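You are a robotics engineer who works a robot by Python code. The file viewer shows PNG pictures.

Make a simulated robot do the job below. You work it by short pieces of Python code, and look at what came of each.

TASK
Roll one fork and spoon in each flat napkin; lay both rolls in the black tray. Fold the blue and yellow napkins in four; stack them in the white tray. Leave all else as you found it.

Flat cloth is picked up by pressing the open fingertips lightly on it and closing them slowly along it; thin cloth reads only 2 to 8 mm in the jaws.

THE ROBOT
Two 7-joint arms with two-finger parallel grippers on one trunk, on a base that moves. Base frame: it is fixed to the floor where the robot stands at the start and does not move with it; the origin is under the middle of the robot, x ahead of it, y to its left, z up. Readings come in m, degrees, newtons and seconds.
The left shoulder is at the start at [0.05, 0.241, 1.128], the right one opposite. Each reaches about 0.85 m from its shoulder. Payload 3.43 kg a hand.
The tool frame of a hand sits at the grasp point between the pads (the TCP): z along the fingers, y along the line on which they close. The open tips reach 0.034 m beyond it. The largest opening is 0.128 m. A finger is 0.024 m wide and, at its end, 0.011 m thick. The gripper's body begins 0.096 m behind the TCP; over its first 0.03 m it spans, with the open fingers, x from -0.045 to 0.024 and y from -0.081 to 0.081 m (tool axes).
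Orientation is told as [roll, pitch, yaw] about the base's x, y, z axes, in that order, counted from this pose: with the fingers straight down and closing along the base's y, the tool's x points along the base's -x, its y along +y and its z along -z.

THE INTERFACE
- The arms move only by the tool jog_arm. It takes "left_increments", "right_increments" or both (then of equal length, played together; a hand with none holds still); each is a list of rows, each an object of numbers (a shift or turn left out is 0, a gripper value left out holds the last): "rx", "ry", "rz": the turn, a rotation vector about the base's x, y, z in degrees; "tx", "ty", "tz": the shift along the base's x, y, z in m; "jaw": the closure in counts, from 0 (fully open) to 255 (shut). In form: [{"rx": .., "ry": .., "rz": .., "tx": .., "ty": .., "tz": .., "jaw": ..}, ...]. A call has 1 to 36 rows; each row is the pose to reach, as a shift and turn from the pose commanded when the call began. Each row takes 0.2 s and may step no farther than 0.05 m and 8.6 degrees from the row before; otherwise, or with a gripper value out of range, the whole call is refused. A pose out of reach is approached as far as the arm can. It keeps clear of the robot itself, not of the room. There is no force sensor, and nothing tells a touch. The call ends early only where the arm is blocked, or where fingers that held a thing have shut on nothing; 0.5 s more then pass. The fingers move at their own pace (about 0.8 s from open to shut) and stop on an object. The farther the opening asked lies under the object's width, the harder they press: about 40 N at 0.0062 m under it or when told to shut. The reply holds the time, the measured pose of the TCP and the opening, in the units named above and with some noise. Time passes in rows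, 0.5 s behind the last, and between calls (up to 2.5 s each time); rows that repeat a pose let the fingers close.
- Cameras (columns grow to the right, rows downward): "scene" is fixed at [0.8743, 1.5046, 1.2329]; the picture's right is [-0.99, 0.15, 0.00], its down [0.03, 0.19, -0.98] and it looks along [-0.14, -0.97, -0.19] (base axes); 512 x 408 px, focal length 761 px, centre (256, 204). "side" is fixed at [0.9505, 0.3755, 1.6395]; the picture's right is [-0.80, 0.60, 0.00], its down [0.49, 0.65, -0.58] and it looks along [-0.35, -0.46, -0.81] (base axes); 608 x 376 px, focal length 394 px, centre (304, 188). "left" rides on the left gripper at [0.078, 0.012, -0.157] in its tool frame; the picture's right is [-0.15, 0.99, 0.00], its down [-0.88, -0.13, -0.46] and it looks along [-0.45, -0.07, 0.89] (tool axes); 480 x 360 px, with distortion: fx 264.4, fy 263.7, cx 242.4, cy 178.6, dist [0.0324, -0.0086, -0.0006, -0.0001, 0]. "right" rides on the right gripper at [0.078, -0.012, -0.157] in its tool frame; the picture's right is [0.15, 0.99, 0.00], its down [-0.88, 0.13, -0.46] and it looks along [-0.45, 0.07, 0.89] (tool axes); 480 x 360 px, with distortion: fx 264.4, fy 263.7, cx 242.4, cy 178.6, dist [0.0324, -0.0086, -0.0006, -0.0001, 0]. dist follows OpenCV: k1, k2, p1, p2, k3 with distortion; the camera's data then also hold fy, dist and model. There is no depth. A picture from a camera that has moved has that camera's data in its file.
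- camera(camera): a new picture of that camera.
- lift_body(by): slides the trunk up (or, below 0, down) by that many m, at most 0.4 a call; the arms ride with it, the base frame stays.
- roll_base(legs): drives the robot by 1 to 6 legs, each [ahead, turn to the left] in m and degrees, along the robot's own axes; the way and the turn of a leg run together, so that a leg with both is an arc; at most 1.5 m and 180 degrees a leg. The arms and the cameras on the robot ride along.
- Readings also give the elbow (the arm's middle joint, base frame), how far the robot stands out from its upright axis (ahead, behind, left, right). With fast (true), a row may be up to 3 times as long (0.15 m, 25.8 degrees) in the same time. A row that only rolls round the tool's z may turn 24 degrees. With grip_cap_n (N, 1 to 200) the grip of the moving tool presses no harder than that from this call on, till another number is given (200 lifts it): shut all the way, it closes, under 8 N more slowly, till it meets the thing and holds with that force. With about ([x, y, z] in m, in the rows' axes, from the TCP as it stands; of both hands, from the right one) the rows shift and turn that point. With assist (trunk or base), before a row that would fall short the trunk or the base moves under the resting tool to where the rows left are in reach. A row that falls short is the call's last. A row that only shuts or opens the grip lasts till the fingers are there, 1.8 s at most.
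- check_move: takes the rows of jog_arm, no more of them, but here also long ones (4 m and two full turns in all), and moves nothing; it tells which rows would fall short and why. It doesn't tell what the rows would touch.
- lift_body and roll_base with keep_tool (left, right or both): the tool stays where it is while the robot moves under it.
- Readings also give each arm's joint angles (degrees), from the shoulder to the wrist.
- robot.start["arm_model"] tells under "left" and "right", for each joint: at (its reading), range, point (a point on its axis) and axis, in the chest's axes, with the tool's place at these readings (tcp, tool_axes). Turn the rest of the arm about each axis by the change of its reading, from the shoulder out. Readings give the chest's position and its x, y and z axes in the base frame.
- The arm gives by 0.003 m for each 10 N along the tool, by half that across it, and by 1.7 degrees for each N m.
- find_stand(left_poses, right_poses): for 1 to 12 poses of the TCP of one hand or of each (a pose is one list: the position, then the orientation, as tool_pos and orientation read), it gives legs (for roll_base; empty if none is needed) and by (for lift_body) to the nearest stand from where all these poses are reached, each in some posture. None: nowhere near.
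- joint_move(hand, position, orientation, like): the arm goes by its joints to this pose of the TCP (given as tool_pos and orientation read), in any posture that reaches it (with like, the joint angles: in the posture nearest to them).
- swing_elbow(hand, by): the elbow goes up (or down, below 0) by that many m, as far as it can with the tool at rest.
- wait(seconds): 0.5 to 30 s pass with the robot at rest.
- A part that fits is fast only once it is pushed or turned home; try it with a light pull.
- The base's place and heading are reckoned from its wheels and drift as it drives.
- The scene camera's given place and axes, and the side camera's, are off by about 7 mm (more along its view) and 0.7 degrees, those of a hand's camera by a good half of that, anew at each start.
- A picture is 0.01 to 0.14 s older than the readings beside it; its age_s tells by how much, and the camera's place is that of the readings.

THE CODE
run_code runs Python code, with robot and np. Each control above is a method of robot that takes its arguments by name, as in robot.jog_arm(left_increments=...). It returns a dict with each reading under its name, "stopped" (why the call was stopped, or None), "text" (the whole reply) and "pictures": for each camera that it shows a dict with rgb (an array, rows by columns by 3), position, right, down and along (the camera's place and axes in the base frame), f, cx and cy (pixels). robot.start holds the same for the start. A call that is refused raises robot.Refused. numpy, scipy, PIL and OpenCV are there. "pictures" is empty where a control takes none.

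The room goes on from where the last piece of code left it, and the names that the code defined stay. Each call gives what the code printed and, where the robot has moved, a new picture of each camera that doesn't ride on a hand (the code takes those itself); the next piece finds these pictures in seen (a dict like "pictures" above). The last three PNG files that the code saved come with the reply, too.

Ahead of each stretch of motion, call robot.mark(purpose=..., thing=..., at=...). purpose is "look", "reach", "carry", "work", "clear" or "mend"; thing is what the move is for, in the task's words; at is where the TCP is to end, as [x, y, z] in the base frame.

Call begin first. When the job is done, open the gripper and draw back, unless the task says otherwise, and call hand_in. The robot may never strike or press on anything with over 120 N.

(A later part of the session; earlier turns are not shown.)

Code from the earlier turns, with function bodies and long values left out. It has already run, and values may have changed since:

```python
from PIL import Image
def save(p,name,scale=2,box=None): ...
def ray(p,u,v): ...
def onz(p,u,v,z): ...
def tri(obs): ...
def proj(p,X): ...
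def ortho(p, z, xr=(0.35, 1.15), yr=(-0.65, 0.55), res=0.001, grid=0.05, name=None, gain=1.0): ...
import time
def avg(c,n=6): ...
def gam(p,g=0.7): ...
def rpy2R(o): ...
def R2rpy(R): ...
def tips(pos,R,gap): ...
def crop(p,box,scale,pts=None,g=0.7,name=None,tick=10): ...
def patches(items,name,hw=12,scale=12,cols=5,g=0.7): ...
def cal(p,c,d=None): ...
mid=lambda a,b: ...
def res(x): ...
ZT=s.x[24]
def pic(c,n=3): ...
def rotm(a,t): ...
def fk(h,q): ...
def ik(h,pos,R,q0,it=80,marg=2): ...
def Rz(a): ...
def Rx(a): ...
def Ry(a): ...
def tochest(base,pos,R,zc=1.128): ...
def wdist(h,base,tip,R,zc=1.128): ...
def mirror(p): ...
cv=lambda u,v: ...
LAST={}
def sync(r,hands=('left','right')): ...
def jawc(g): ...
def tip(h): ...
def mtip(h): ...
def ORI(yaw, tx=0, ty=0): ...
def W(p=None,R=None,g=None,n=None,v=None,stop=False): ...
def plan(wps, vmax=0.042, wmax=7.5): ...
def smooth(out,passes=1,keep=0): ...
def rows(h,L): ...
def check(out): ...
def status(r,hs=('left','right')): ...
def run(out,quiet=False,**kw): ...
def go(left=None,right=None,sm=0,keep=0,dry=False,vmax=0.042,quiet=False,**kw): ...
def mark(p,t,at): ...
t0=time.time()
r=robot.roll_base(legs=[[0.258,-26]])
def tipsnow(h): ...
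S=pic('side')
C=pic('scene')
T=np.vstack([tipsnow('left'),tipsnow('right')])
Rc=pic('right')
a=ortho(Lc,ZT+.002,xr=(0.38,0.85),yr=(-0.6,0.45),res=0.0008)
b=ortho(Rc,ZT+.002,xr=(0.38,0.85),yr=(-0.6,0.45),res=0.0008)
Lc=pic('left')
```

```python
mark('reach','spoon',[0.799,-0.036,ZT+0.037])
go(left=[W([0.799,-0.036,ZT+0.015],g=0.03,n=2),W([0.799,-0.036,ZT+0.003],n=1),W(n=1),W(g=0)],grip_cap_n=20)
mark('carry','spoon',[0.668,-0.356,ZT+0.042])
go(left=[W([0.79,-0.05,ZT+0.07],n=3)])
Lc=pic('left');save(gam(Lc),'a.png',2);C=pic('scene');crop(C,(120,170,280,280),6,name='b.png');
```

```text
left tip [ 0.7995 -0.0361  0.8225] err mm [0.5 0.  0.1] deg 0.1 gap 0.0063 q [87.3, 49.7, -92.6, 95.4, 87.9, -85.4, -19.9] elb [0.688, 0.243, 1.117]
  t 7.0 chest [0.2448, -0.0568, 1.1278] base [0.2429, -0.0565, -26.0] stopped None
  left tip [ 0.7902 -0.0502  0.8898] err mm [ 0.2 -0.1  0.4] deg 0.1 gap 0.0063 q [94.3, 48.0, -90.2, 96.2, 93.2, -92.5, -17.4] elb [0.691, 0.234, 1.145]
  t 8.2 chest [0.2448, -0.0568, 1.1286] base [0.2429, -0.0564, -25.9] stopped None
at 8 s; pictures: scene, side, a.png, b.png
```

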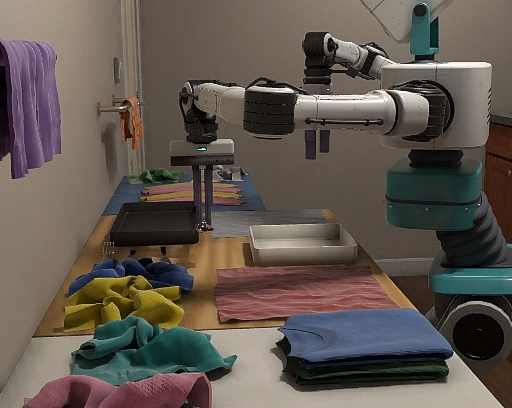

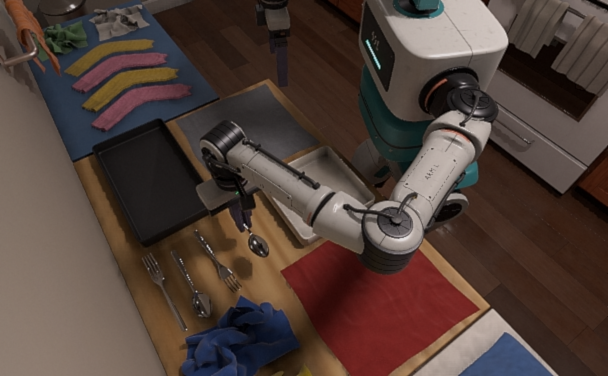

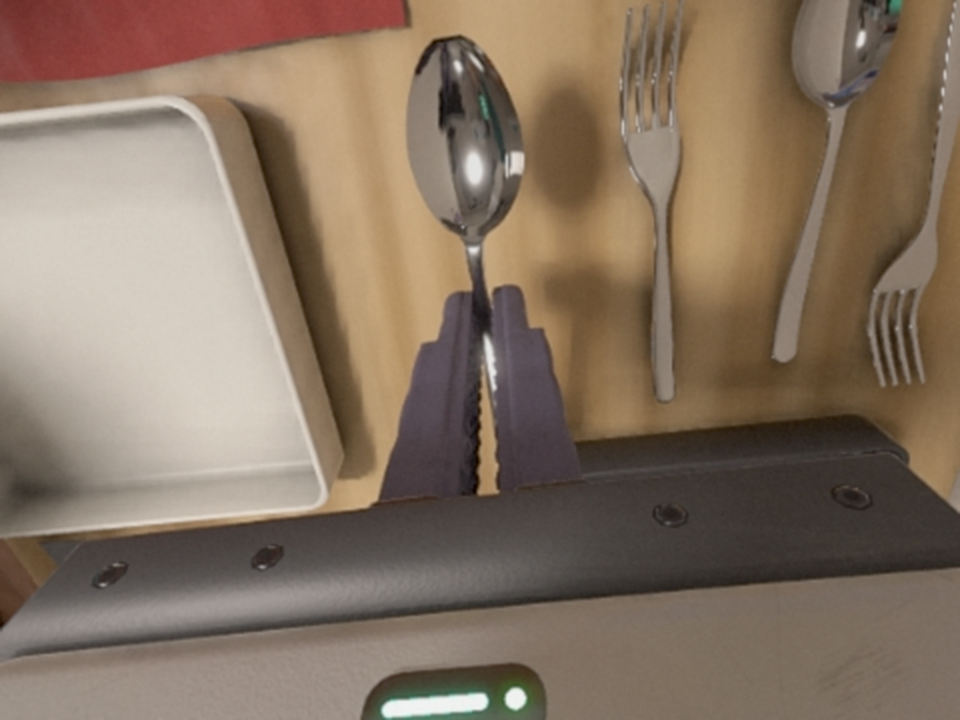

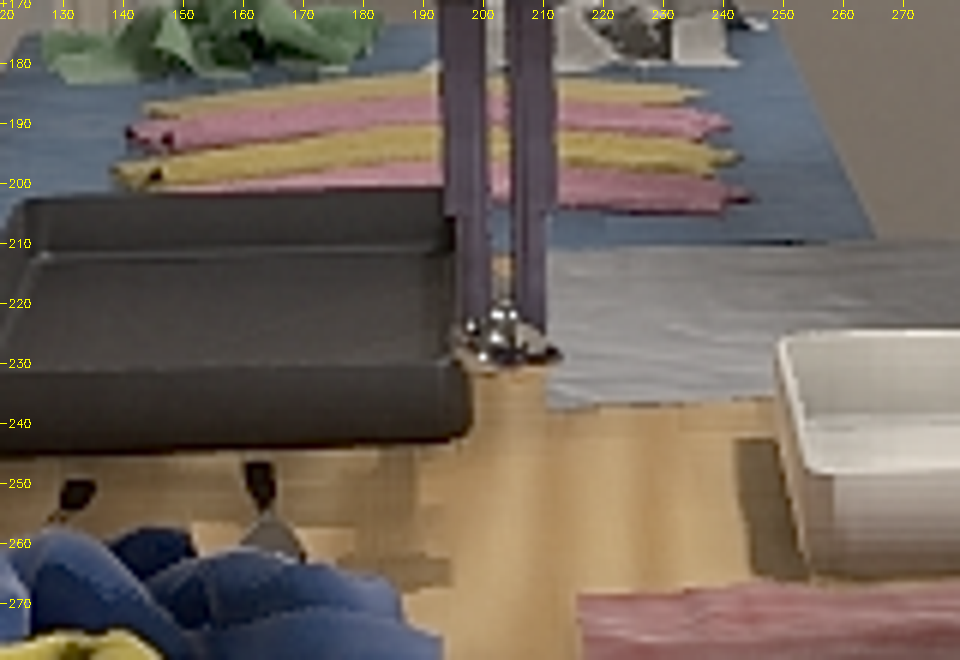

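```python
R=ORI(-93)
w=[W([0.70,-0.28,ZT+0.07],R),W([0.668,-0.356,ZT+0.045]),W([0.668,-0.356,ZT+0.016],n=2),W([0.668,-0.356,ZT+0.007],n=1)]
r=go(left=w,sm=1,keep=1,dry=True)
if 'every row' in r['text']:
    go(left=w,sm=1,keep=1)
    Lc=pic('left');save(gam(Lc),'a.png',2);C=pic('scene');crop(C,(200,180,330,250),8,name='b.png');
```

```text
check (12 rows): every row is in reach
  left tip [ 0.6681 -0.3563  0.8262] err mm [ 0.1 -0.4 -0.2] deg 0.1 gap 0.0063 q [88.4, -9.2, -94.1, 52.5, 91.0, -86.1, -5.0] elb [0.637, -0.058, 1.117]
  t 11.0 chest [0.2448, -0.057, 1.1268] base [0.2429, -0.0565, -26.0] stopped None
at 11 s; pictures: scene, side, a.png, b.png
```

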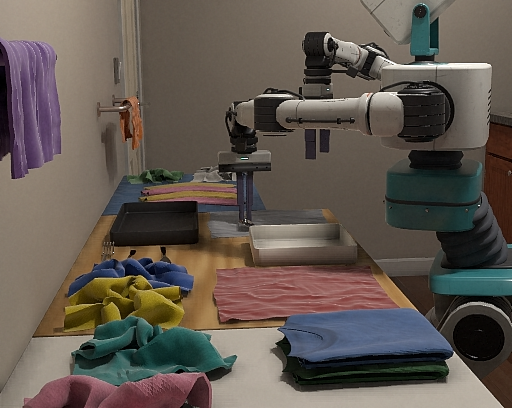

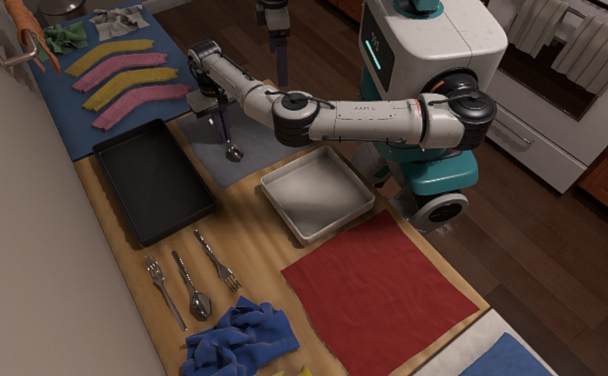

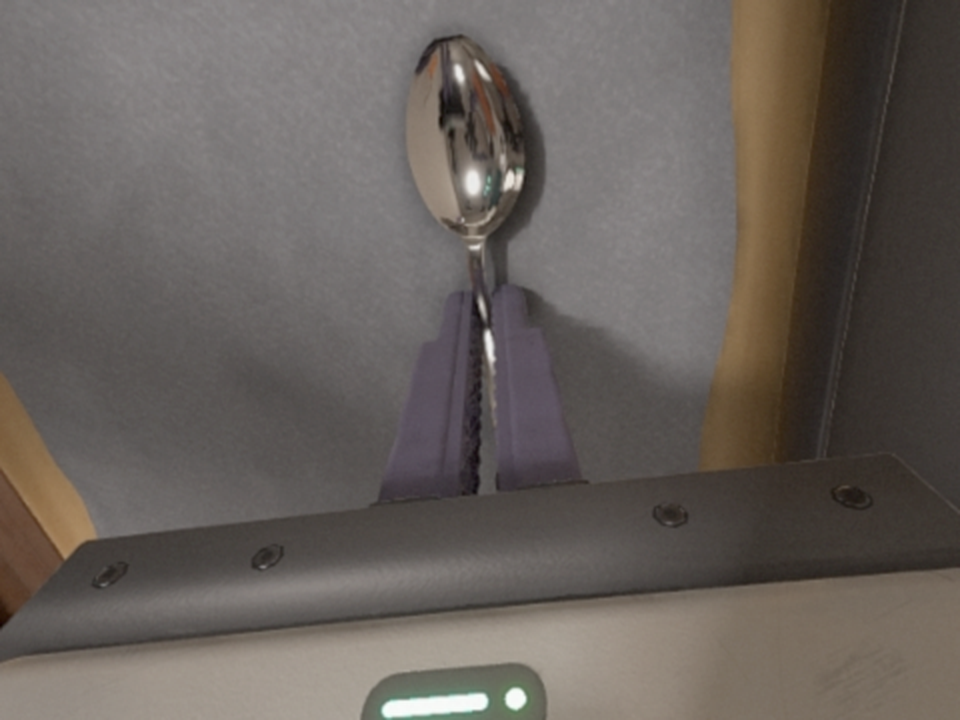

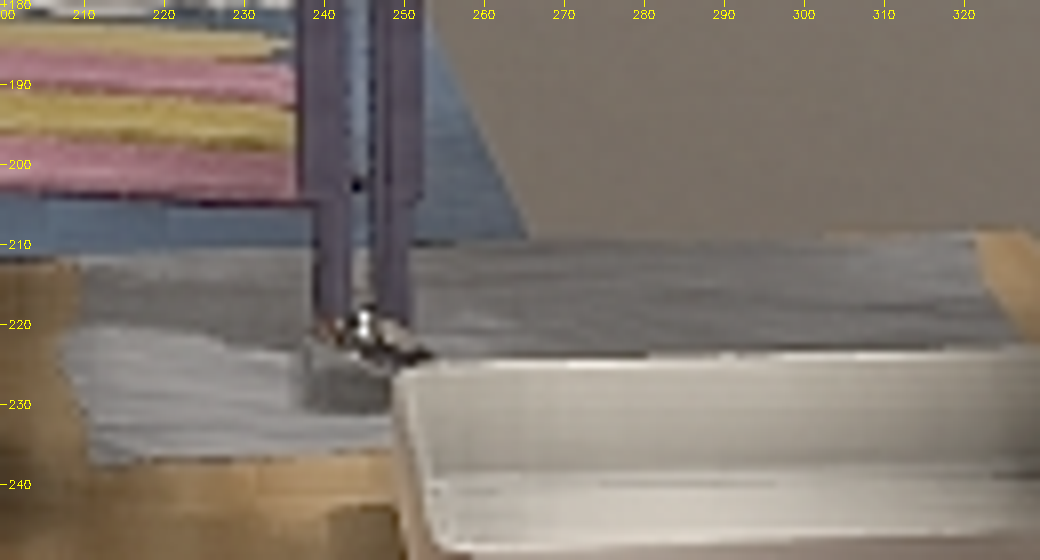

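```python
mark('clear','spoon',[0.668,-0.356,ZT+0.08])
go(left=[W(g=0.03)],quiet=True)
mark('reach','fork',[0.873,-0.056,ZT+0.037])
go(left=[W([0.668,-0.354,ZT+0.04],n=1),W([0.70,-0.30,ZT+0.075]),W([0.85,-0.09,ZT+0.075],ORI(-90)),W([0.873,-0.056,ZT+0.04])],sm=1)
Lc=pic('left');ortho(Lc,ZT+.008,xr=(0.75,1.05),yr=(-0.2,0.15),res=0.0004,name='b.png',grid=0.02,gain=1.4);S=pic('side');crop(S,(160,70,330,200),6,name='a.png');
```

```text
left tip [ 0.8733 -0.0559  0.8591] err mm [ 0.4  0.  -0.3] deg 0.3 gap 0.0303 q [91.0, 39.7, -91.3, 72.4, 91.0, -89.9, -31.0] elb [0.702, 0.19, 1.131]
  t 14.6 chest [0.2447, -0.0569, 1.1267] base [0.2429, -0.0565, -26.0] stopped None
at 15 s; pictures: scene, side, b.png, a.png
```

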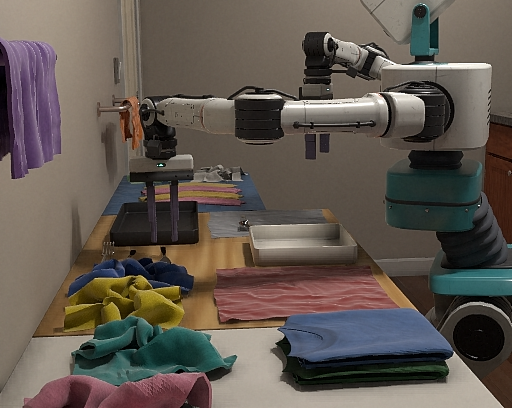

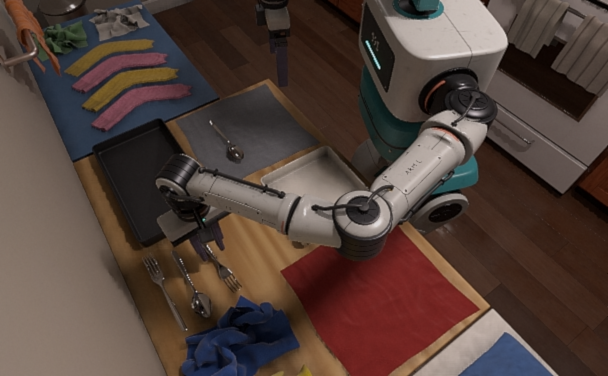

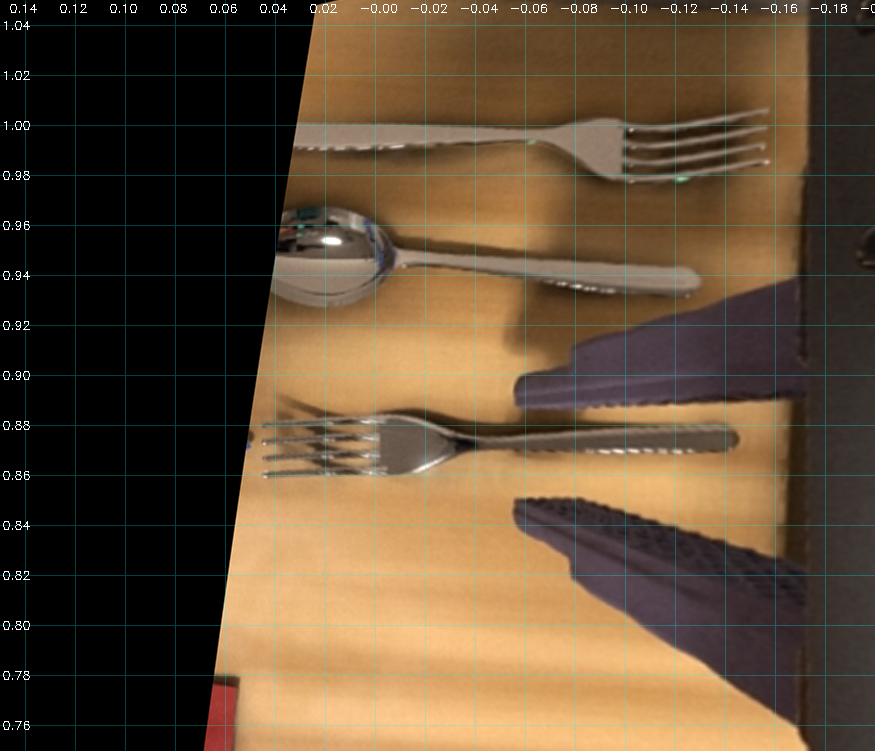

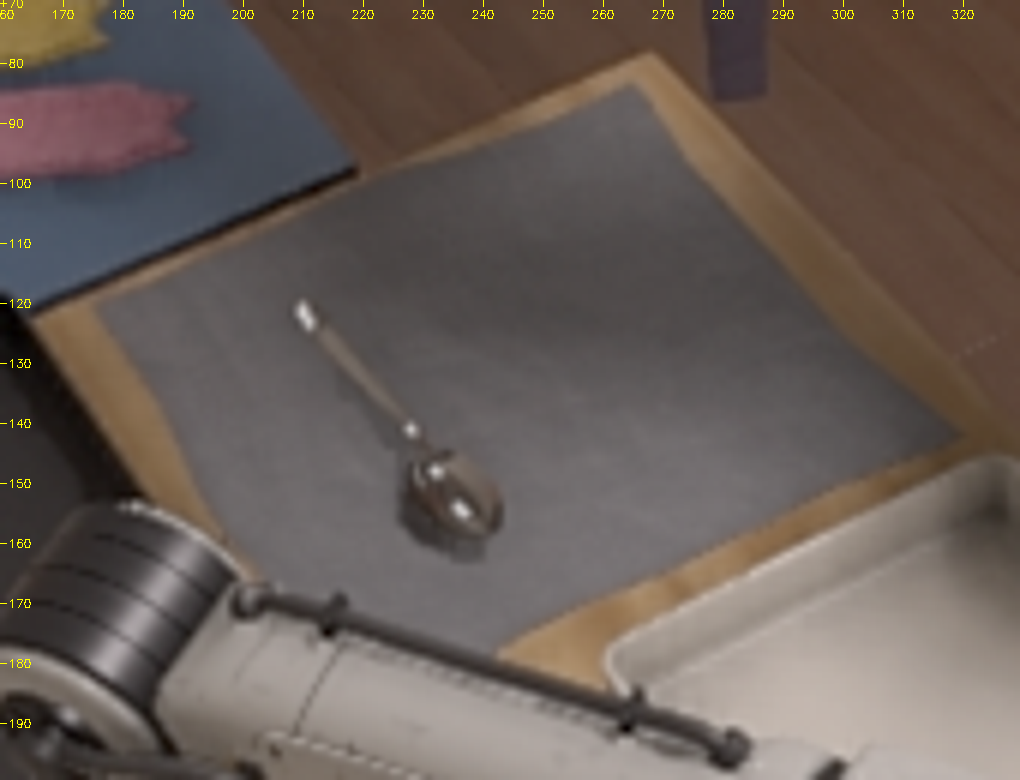

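```python
go(left=[W([0.873,-0.056,ZT+0.012],ORI(-89.2),n=1),W([0.873,-0.056,ZT+0.003],n=1),W(n=1),W(g=0)])
assert LAST['left_finger_gap']>0.003
mark('carry','fork',[0.668,-0.358,ZT+0.053])
go(left=[W([0.873,-0.056,ZT+0.035],n=1),W([0.86,-0.075,ZT+0.075]),W([0.70,-0.29,ZT+0.075],ORI(-93)),W([0.668,-0.358,ZT+0.05]),W([0.668,-0.358,ZT+0.028],n=2)],sm=1,keep=1)
Lc=pic('left');save(gam(Lc),'a.png',2.5);C=pic('scene');crop(C,(200,180,330,250),8,name='b.png');S=pic('side');crop(S,(180,90,280,180),8,name='c.png');
```

```text
left tip [ 0.8738 -0.056   0.8222] err mm [ 0.8 -0.1 -0.2] deg 0.2 gap 0.0066 q [87.8, 39.5, -93.1, 72.1, 89.7, -85.3, -30.2] elb [0.702, 0.189, 1.118]
  t 16.8 chest [0.2448, -0.0569, 1.1284] base [0.2429, -0.0565, -26.0] stopped None
  left tip [ 0.6678 -0.3581  0.8472] err mm [-0.1 -0.1 -0.2] deg 0.2 gap 0.0066 q [89.6, -9.3, -91.6, 52.3, 90.8, -88.5, -5.1] elb [0.637, -0.059, 1.125]
  t 20.0 chest [0.2449, -0.0569, 1.1276] base [0.2429, -0.0564, -26.0] stopped None
at 20 s; pictures: scene, side, a.png, b.png, c.png
```

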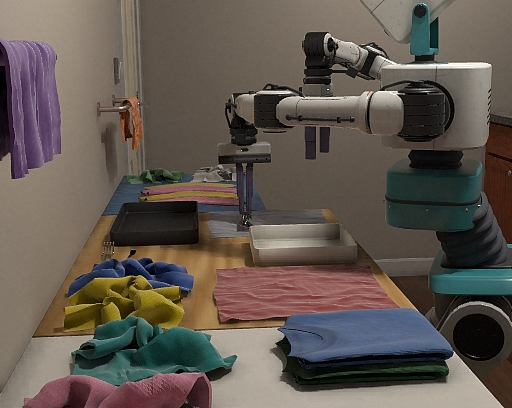

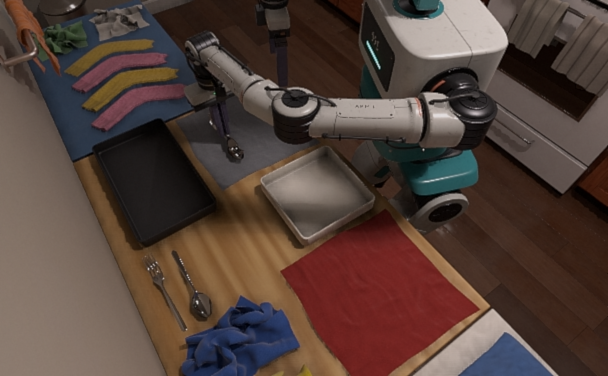

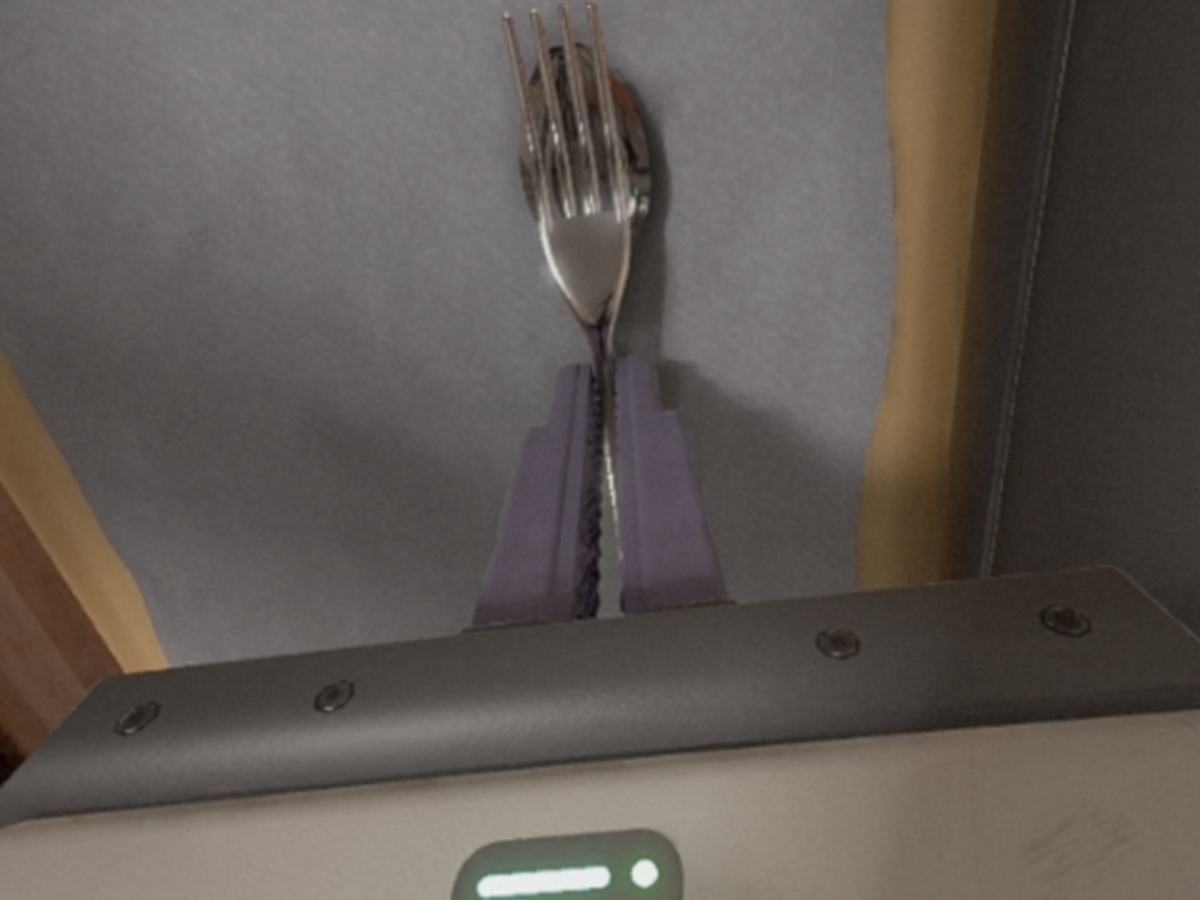

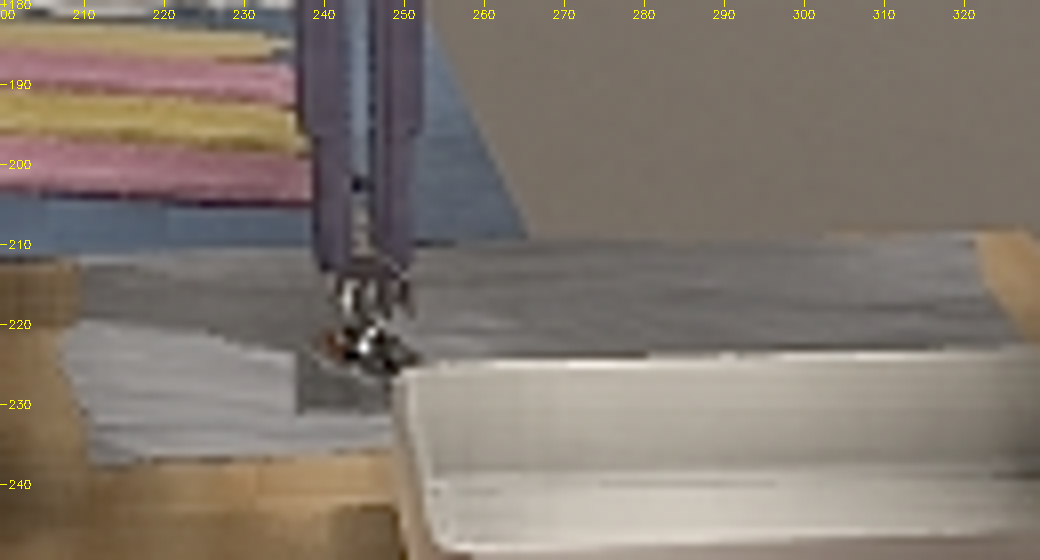

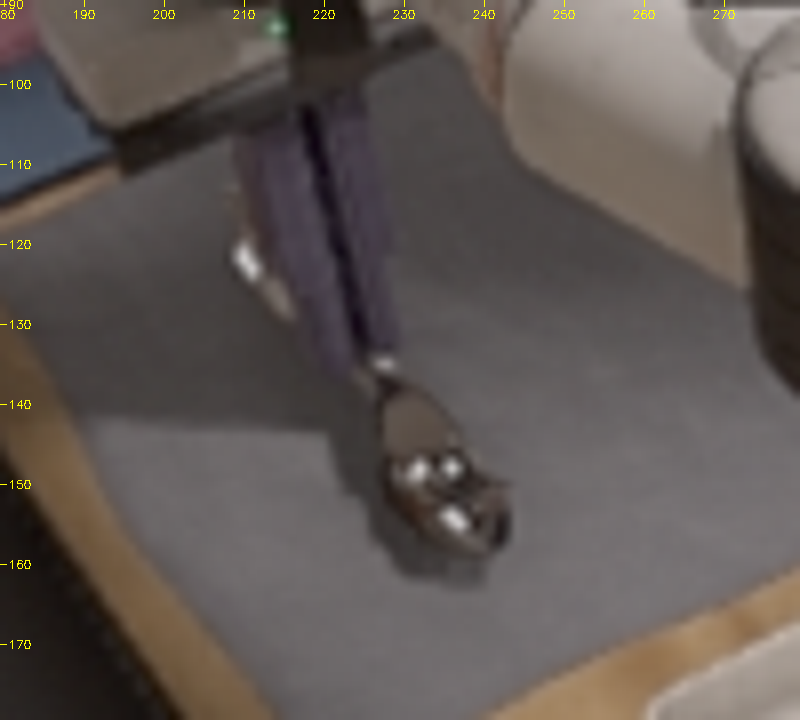

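```python
go(left=[W([0.6685,-0.358,ZT+0.018],n=2),W(n=1),W(g=0.03)])
Lc=pic('left');save(gam(Lc),'a.png',2)
mark('reach','spoon',[0.943,-0.04,ZT+0.037])
go(left=[W([0.668,-0.356,ZT+0.05],n=1),W([0.70,-0.31,ZT+0.078]),W([0.915,-0.07,ZT+0.075],ORI(-92.7)),W([0.943,-0.04,ZT+0.04])],sm=1)
Lc=pic('left');ortho(Lc,ZT+.008,xr=(0.85,1.07),yr=(-0.2,0.15),res=0.0004,name='b.png',grid=0.02,gain=1.4);S=pic('side');crop(S,(160,70,330,200),6,name='c.png');
```

```text
left tip [ 0.6689 -0.3585  0.8378] err mm [ 0.5 -0.4  0.4] deg 0.2 gap 0.0306 q [88.6, -9.3, -92.0, 52.0, 90.1, -87.6, -5.4] elb [0.637, -0.059, 1.119]
  t 21.2 chest [0.2448, -0.0569, 1.1276] base [0.2429, -0.0565, -26.0] stopped None
  left tip [ 0.9429 -0.04    0.86  ] err mm [0.  0.1 0.6] deg 0.4 gap 0.0306 q [90.5, 31.5, -90.7, 46.9, 90.9, -90.0, -51.3] elb [0.707, 0.146, 1.13]
  t 24.3 chest [0.2446, -0.0568, 1.1275] base [0.2429, -0.0565, -26.0] stopped None
at 24 s; pictures: scene, side, a.png, b.png, c.png
```

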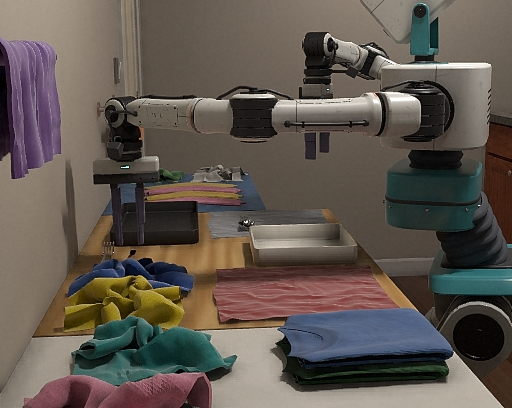

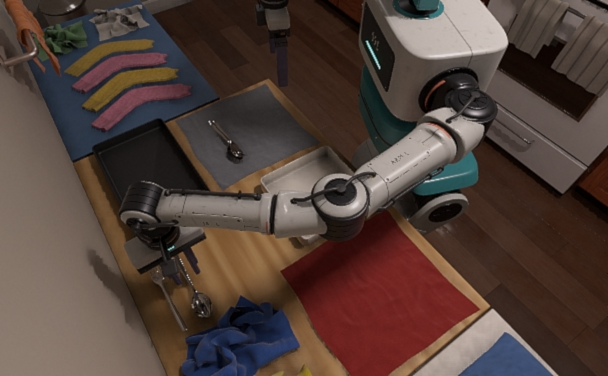

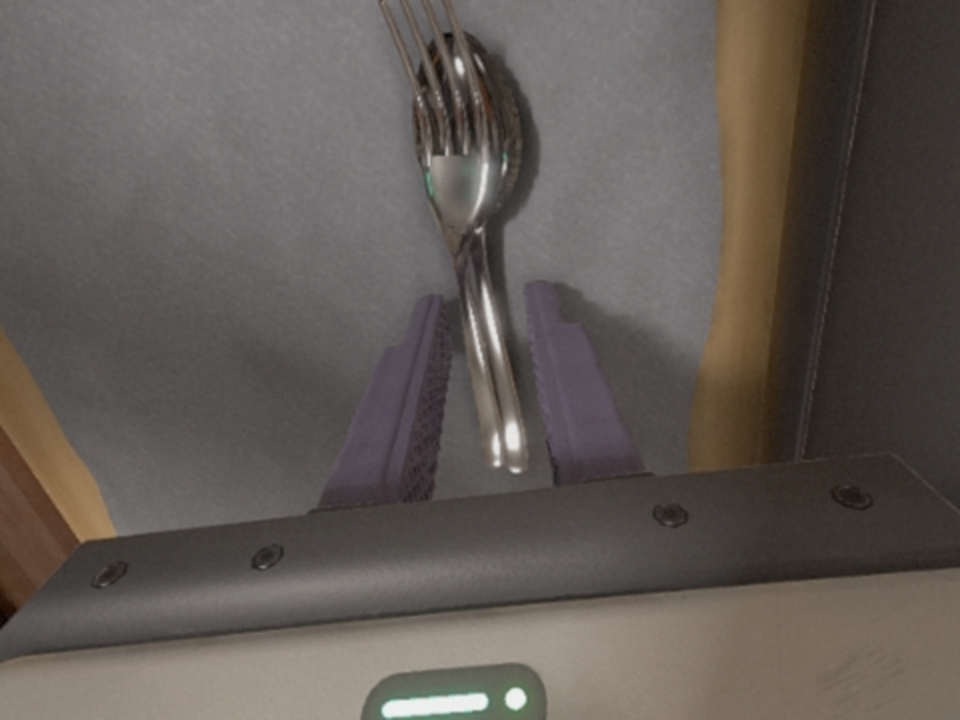

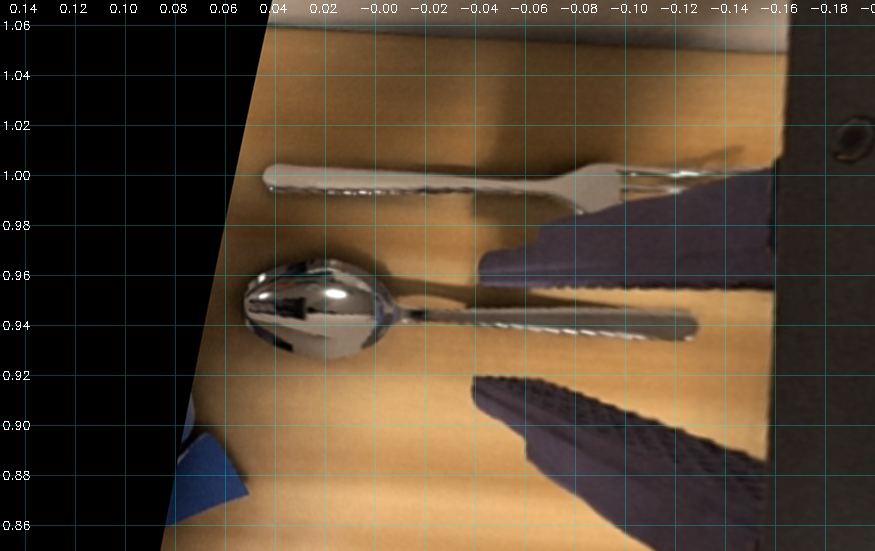

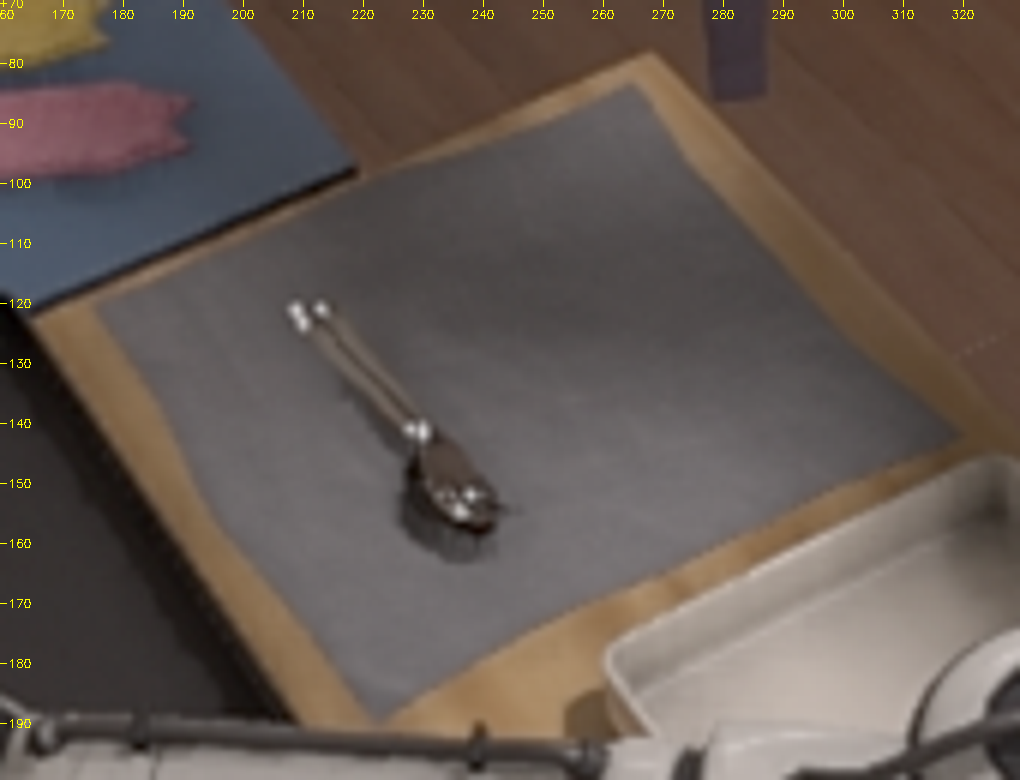

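```python
go(left=[W([0.9425,-0.04,ZT+0.012],n=1),W([0.9425,-0.04,ZT+0.003],n=1),W(n=1),W(g=0)])
assert LAST['left_finger_gap']>0.003
mark('carry','spoon',[0.695,0.206,ZT+0.041])
w=[W([0.94,-0.04,ZT+0.035],n=1),W([0.90,-0.04,ZT+0.08]),W([0.75,0.06,ZT+0.08],ORI(-93)),W([0.695,0.206,ZT+0.05]),W([0.695,0.206,ZT+0.016],n=2),W([0.695,0.206,ZT+0.007],n=1)]
r=go(left=w,sm=1,keep=1,dry=True)
if 'every row' in r['text']:
    go(left=w,sm=1,keep=1)
    Lc=pic('left');save(gam(Lc),'a.png',2)
```

```text
left tip [ 0.943  -0.0404  0.8224] err mm [ 0.6 -0.3 -0. ] deg 0.2 gap 0.0066 q [86.6, 31.1, -90.4, 46.5, 89.6, -86.5, -51.0] elb [0.706, 0.144, 1.111]
  t 26.8 chest [0.2448, -0.0569, 1.1275] base [0.2429, -0.0565, -26.0] stopped None
check (15 rows): every row is in reach
  left tip [0.6952 0.2058 0.8259] err mm [ 0.2 -0.3 -0.5] deg 0.2 gap 0.0066 q [85.9, 100.7, -92.9, 127.0, 86.4, -84.0, -40.5] elb [0.499, 0.431, 1.129]
  t 30.2 chest [0.2448, -0.0568, 1.1269] base [0.2429, -0.0564, -25.9] stopped None
at 30 s; pictures: scene, side, a.png
```

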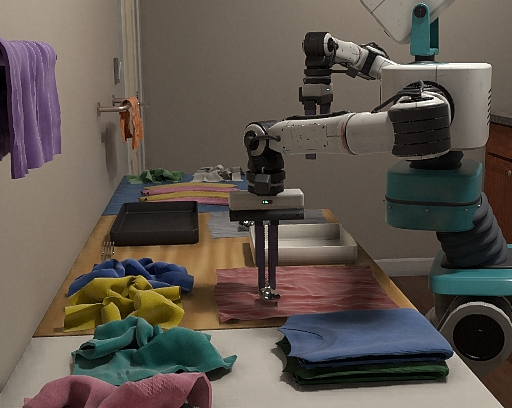

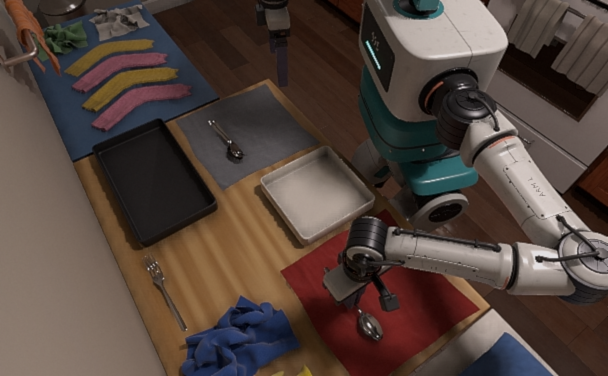

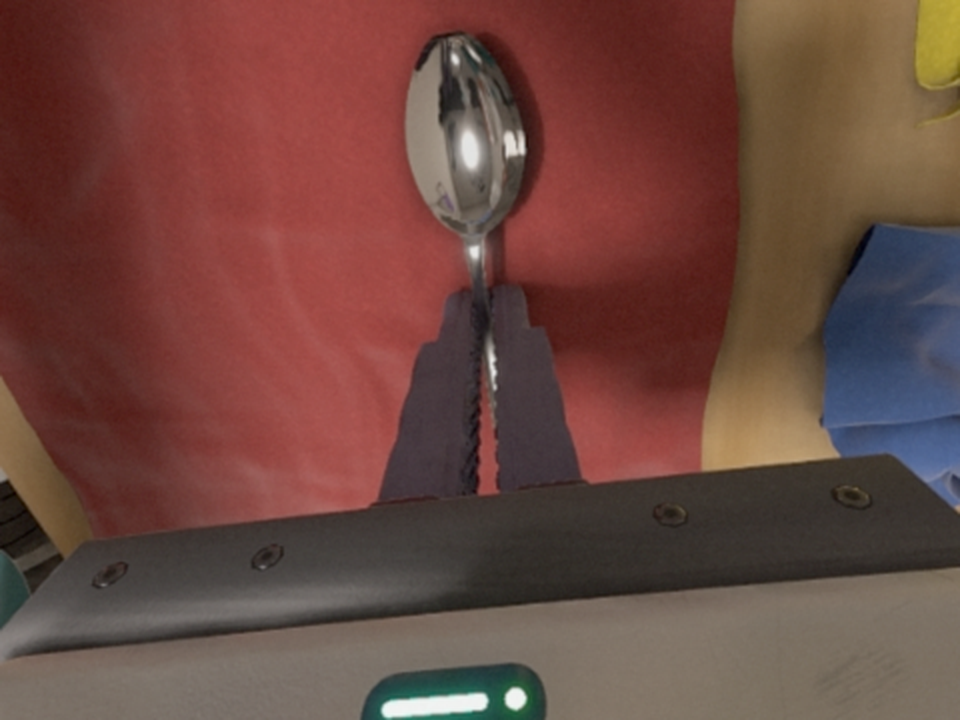

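```python
mark('clear','spoon',[0.695,0.206,ZT+0.08])
go(left=[W(g=0.026)],quiet=True)
mark('reach','fork',[0.990,-0.052,ZT+0.039])
RF=ORI(-91.5,-10,0)
w=[W([0.695,0.204,ZT+0.045],n=1),W([0.73,0.14,ZT+0.09]),W([0.93,-0.03,ZT+0.08],RF),W([0.991,-0.052,ZT+0.035])]
r=go(left=w,sm=1,dry=True)
if 'every row' in r['text']:
    go(left=w,sm=1)
    Lc=pic('left');ortho(Lc,ZT+.009,xr=(0.9,1.1),yr=(-0.2,0.1),res=0.0003,name='b.png',grid=0.02,gain=1.4);C=pic('scene');crop(C,(40,90,200,280),5,name='c.png');
```

```text
check (13 rows): every row is in reach
  left tip [ 0.9909 -0.0522  0.8547] err mm [ 0.  -0.2  0.3] deg 0.2 gap 0.0264 q [89.6, 28.9, -90.9, 44.2, 83.9, -81.6, -49.3] elb [0.707, 0.132, 1.126]
  t 34.3 chest [0.2447, -0.0568, 1.1282] base [0.2428, -0.0564, -25.9] stopped None
at 34 s; pictures: scene, side, b.png, c.png
```

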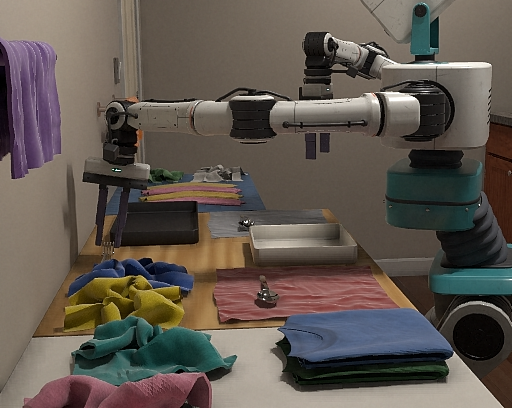

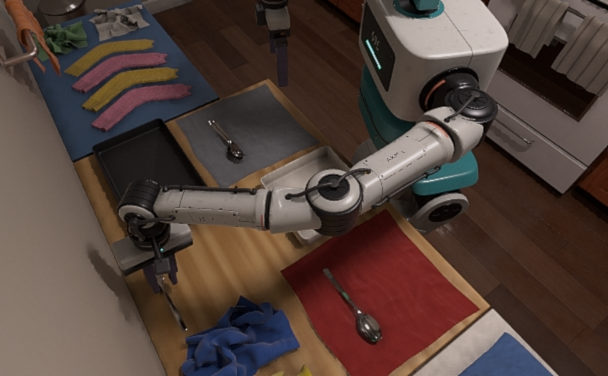

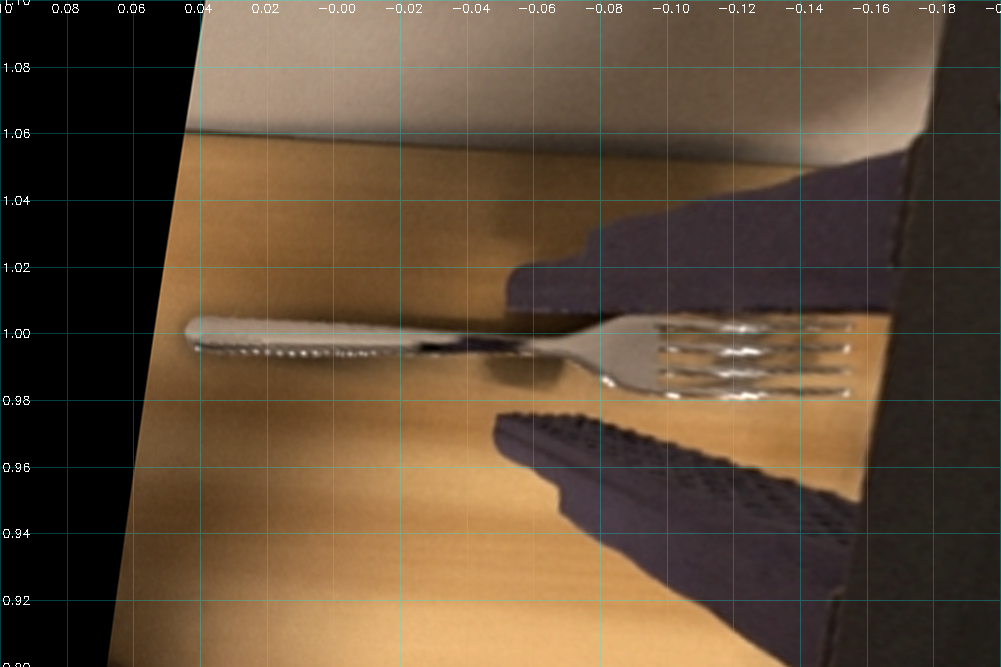

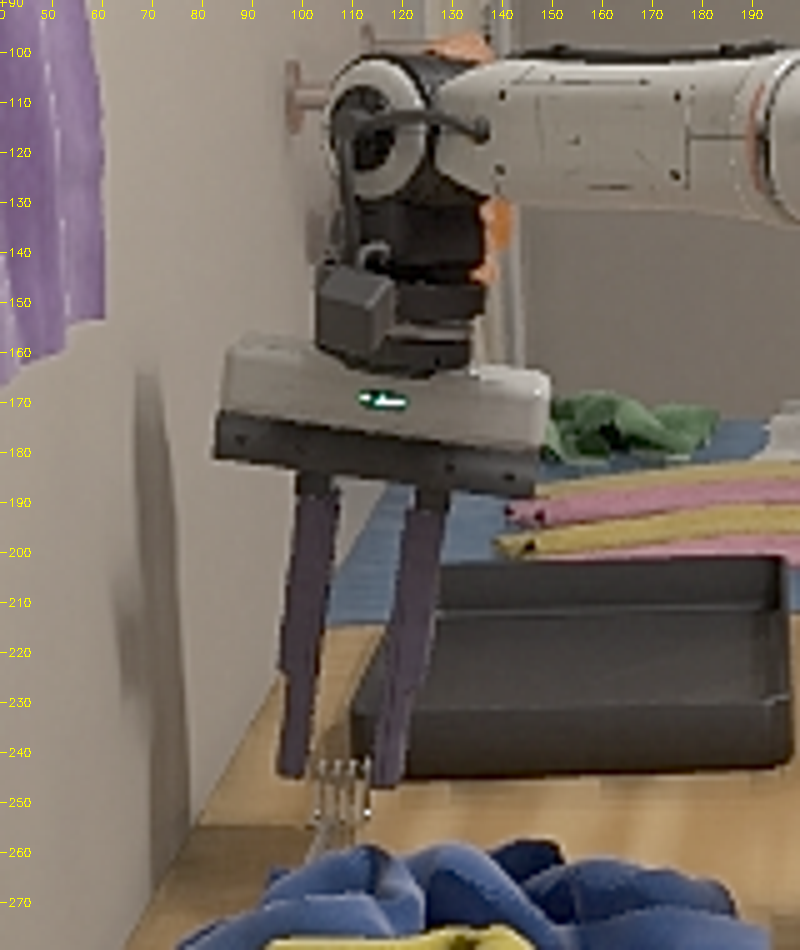

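```python
go(left=[W([0.9955,-0.051,ZT+0.012],ORI(-92,-10,0),g=0.021,n=1),W([0.9965,-0.051,ZT+0.0042],n=1),W(n=1),W(g=0)])
assert LAST['left_finger_gap']>0.003
mark('carry','fork',[0.69,0.21,ZT+0.053])
w=[W([0.99,-0.051,ZT+0.04],n=1),W([0.94,-0.045,ZT+0.08]),W([0.76,0.05,ZT+0.085],ORI(-93,-8,0)),W([0.694,0.21,ZT+0.06]),W([0.694,0.21,ZT+0.028],n=2)]
r=go(left=w,sm=1,keep=1,dry=True)
if 'every row' in r['text']:
    go(left=w,sm=1,keep=1)
    Lc=pic('left');save(gam(Lc),'a.png',2);C=pic('scene');crop(C,(220,250,320,330),8,name='c.png');
```

```text
left tip [ 0.9966 -0.0512  0.8237] err mm [ 0.1 -0.1  0.1] deg 0.2 gap 0.0063 q [86.4, 27.5, -90.5, 40.7, 83.2, -78.4, -51.5] elb [0.706, 0.124, 1.11]
  t 36.1 chest [0.2448, -0.0569, 1.1282] base [0.2429, -0.0565, -26.0] stopped None
check (15 rows): every row is in reach
  left tip [0.6941 0.2101 0.8474] err mm [ 0.1  0.1 -0. ] deg 0.1 gap 0.0063 q [92.6, 107.5, -95.2, 135.0, 81.0, -83.8, -38.7] elb [0.463, 0.441, 1.123]
  t 39.5 chest [0.2448, -0.0568, 1.1282] base [0.2429, -0.0565, -26.0] stopped None
at 40 s; pictures: scene, side, a.png, c.png
```

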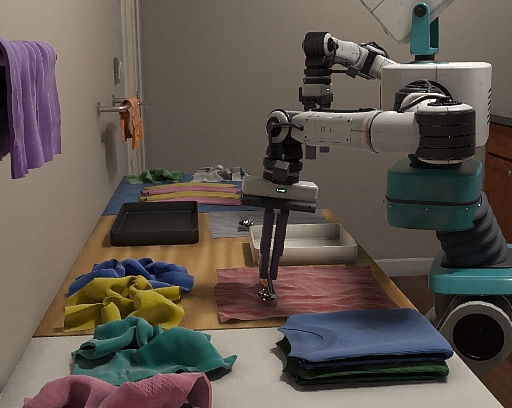

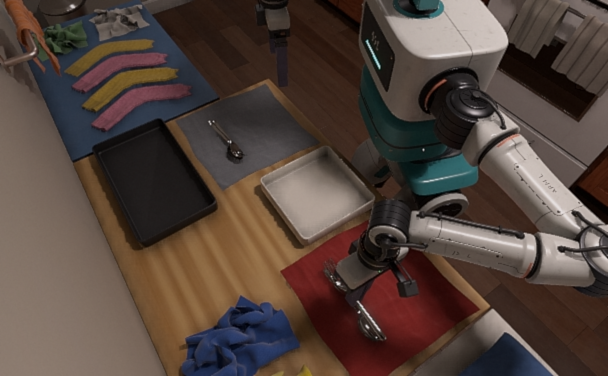

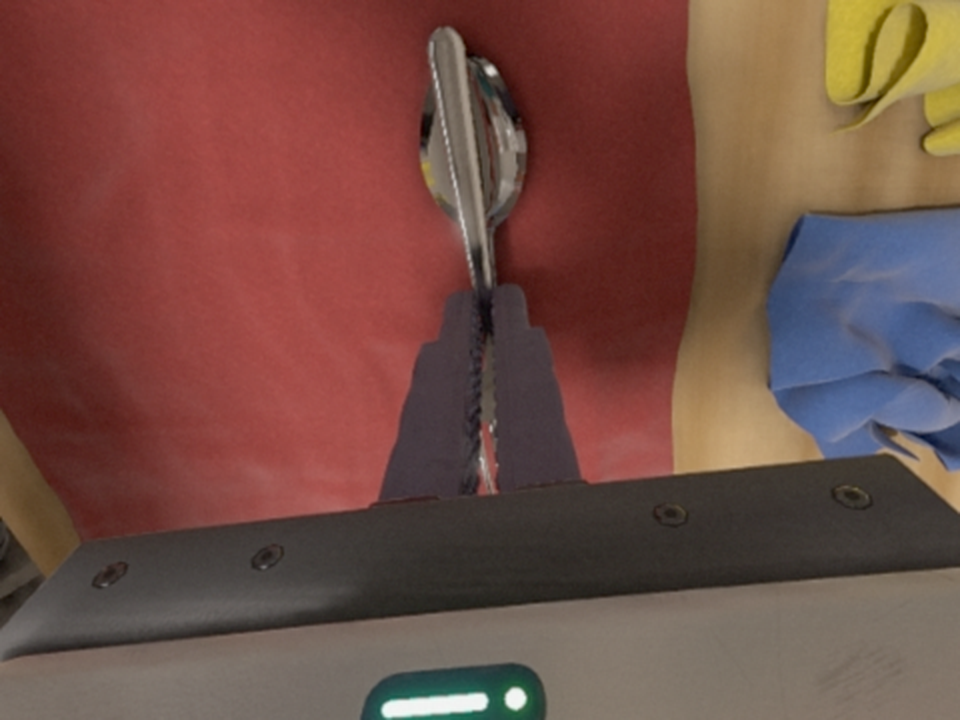

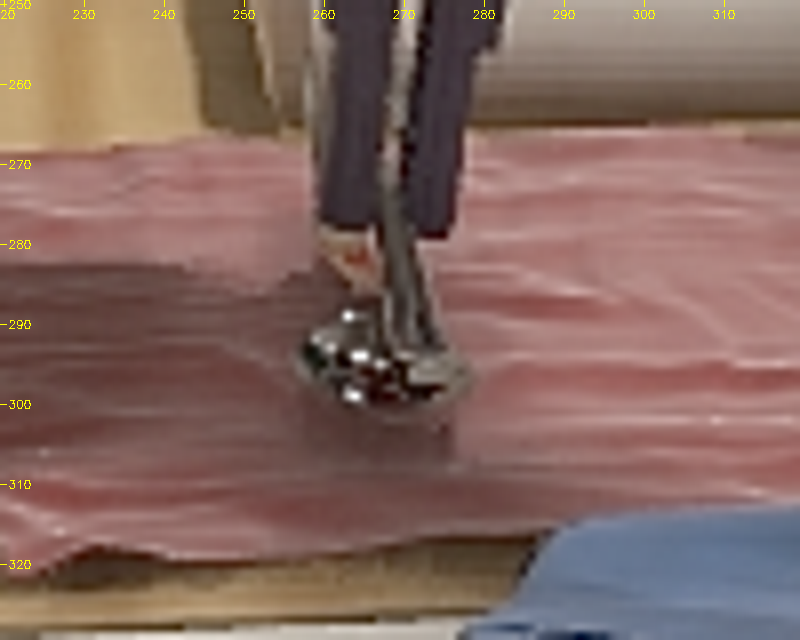

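```python
go(left=[W([0.695,0.203,ZT+0.020],n=2),W(n=1),W(g=0.032)])
Lc=pic('left');save(gam(Lc),'a.png',2)
mark('reach','flat napkin (grey)',[0.74,-0.262,ZT+0.034])
R=ORI(-93)
wl=[W([0.695,0.20,ZT+0.055],n=1),W([0.71,0.12,ZT+0.085]),W([0.735,-0.21,ZT+0.085],R),W([0.738,-0.262,ZT+0.05])]
wr=[W(n=1),W([0.52,-0.37,ZT+0.165],ORI(-38),0.11),W([0.70,-0.45,ZT+0.085],R,0.032),W([0.727,-0.452,ZT+0.05])]
r=go(left=wl,right=wr,sm=1,dry=True)
if 'every row' in r['text']:
    go(left=wl,right=wr,sm=1)
    Lc=pic('left');Rc=pic('right')
    Image.fromarray(np.hstack([ortho(p,ZT+.002,xr=(0.55,0.85),yr=(-0.55,-0.15),res=0.0005,grid=0.02,gain=1.4) for p in (Lc,Rc)])).save('b.png')
```

```text
left tip [0.6953 0.2026 0.8391] err mm [ 0.3 -0.4 -0.3] deg 0.1 gap 0.0321 q [91.6, 105.7, -96.4, 135.0, 79.7, -82.5, -36.7] elb [0.473, 0.438, 1.124]
  t 40.8 chest [0.2448, -0.0569, 1.1282] base [0.2429, -0.0565, -26.0] stopped None
check (14 rows): every row is in reach
  left tip [ 0.7377 -0.2623  0.869 ] err mm [-0.2 -0.4 -0.4] deg 0.3 gap 0.0321 q [92.0, 10.5, -91.1, 68.5, 92.2, -90.2, -8.6] elb [0.689, 0.034, 1.138]
  right tip [ 0.7269 -0.4518  0.869 ] err mm [ 0.   0.3 -0.4] deg 0.2 gap 0.0318 q [95.1, 14.8, -99.2, 51.6, -81.4, 87.1, -77.0] elb [0.429, -0.483, 1.152]
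  t 44.3 chest [0.2446, -0.0568, 1.1278] base [0.2429, -0.0565, -26.0] stopped None
at 44 s; pictures: scene, side, a.png, b.png
```

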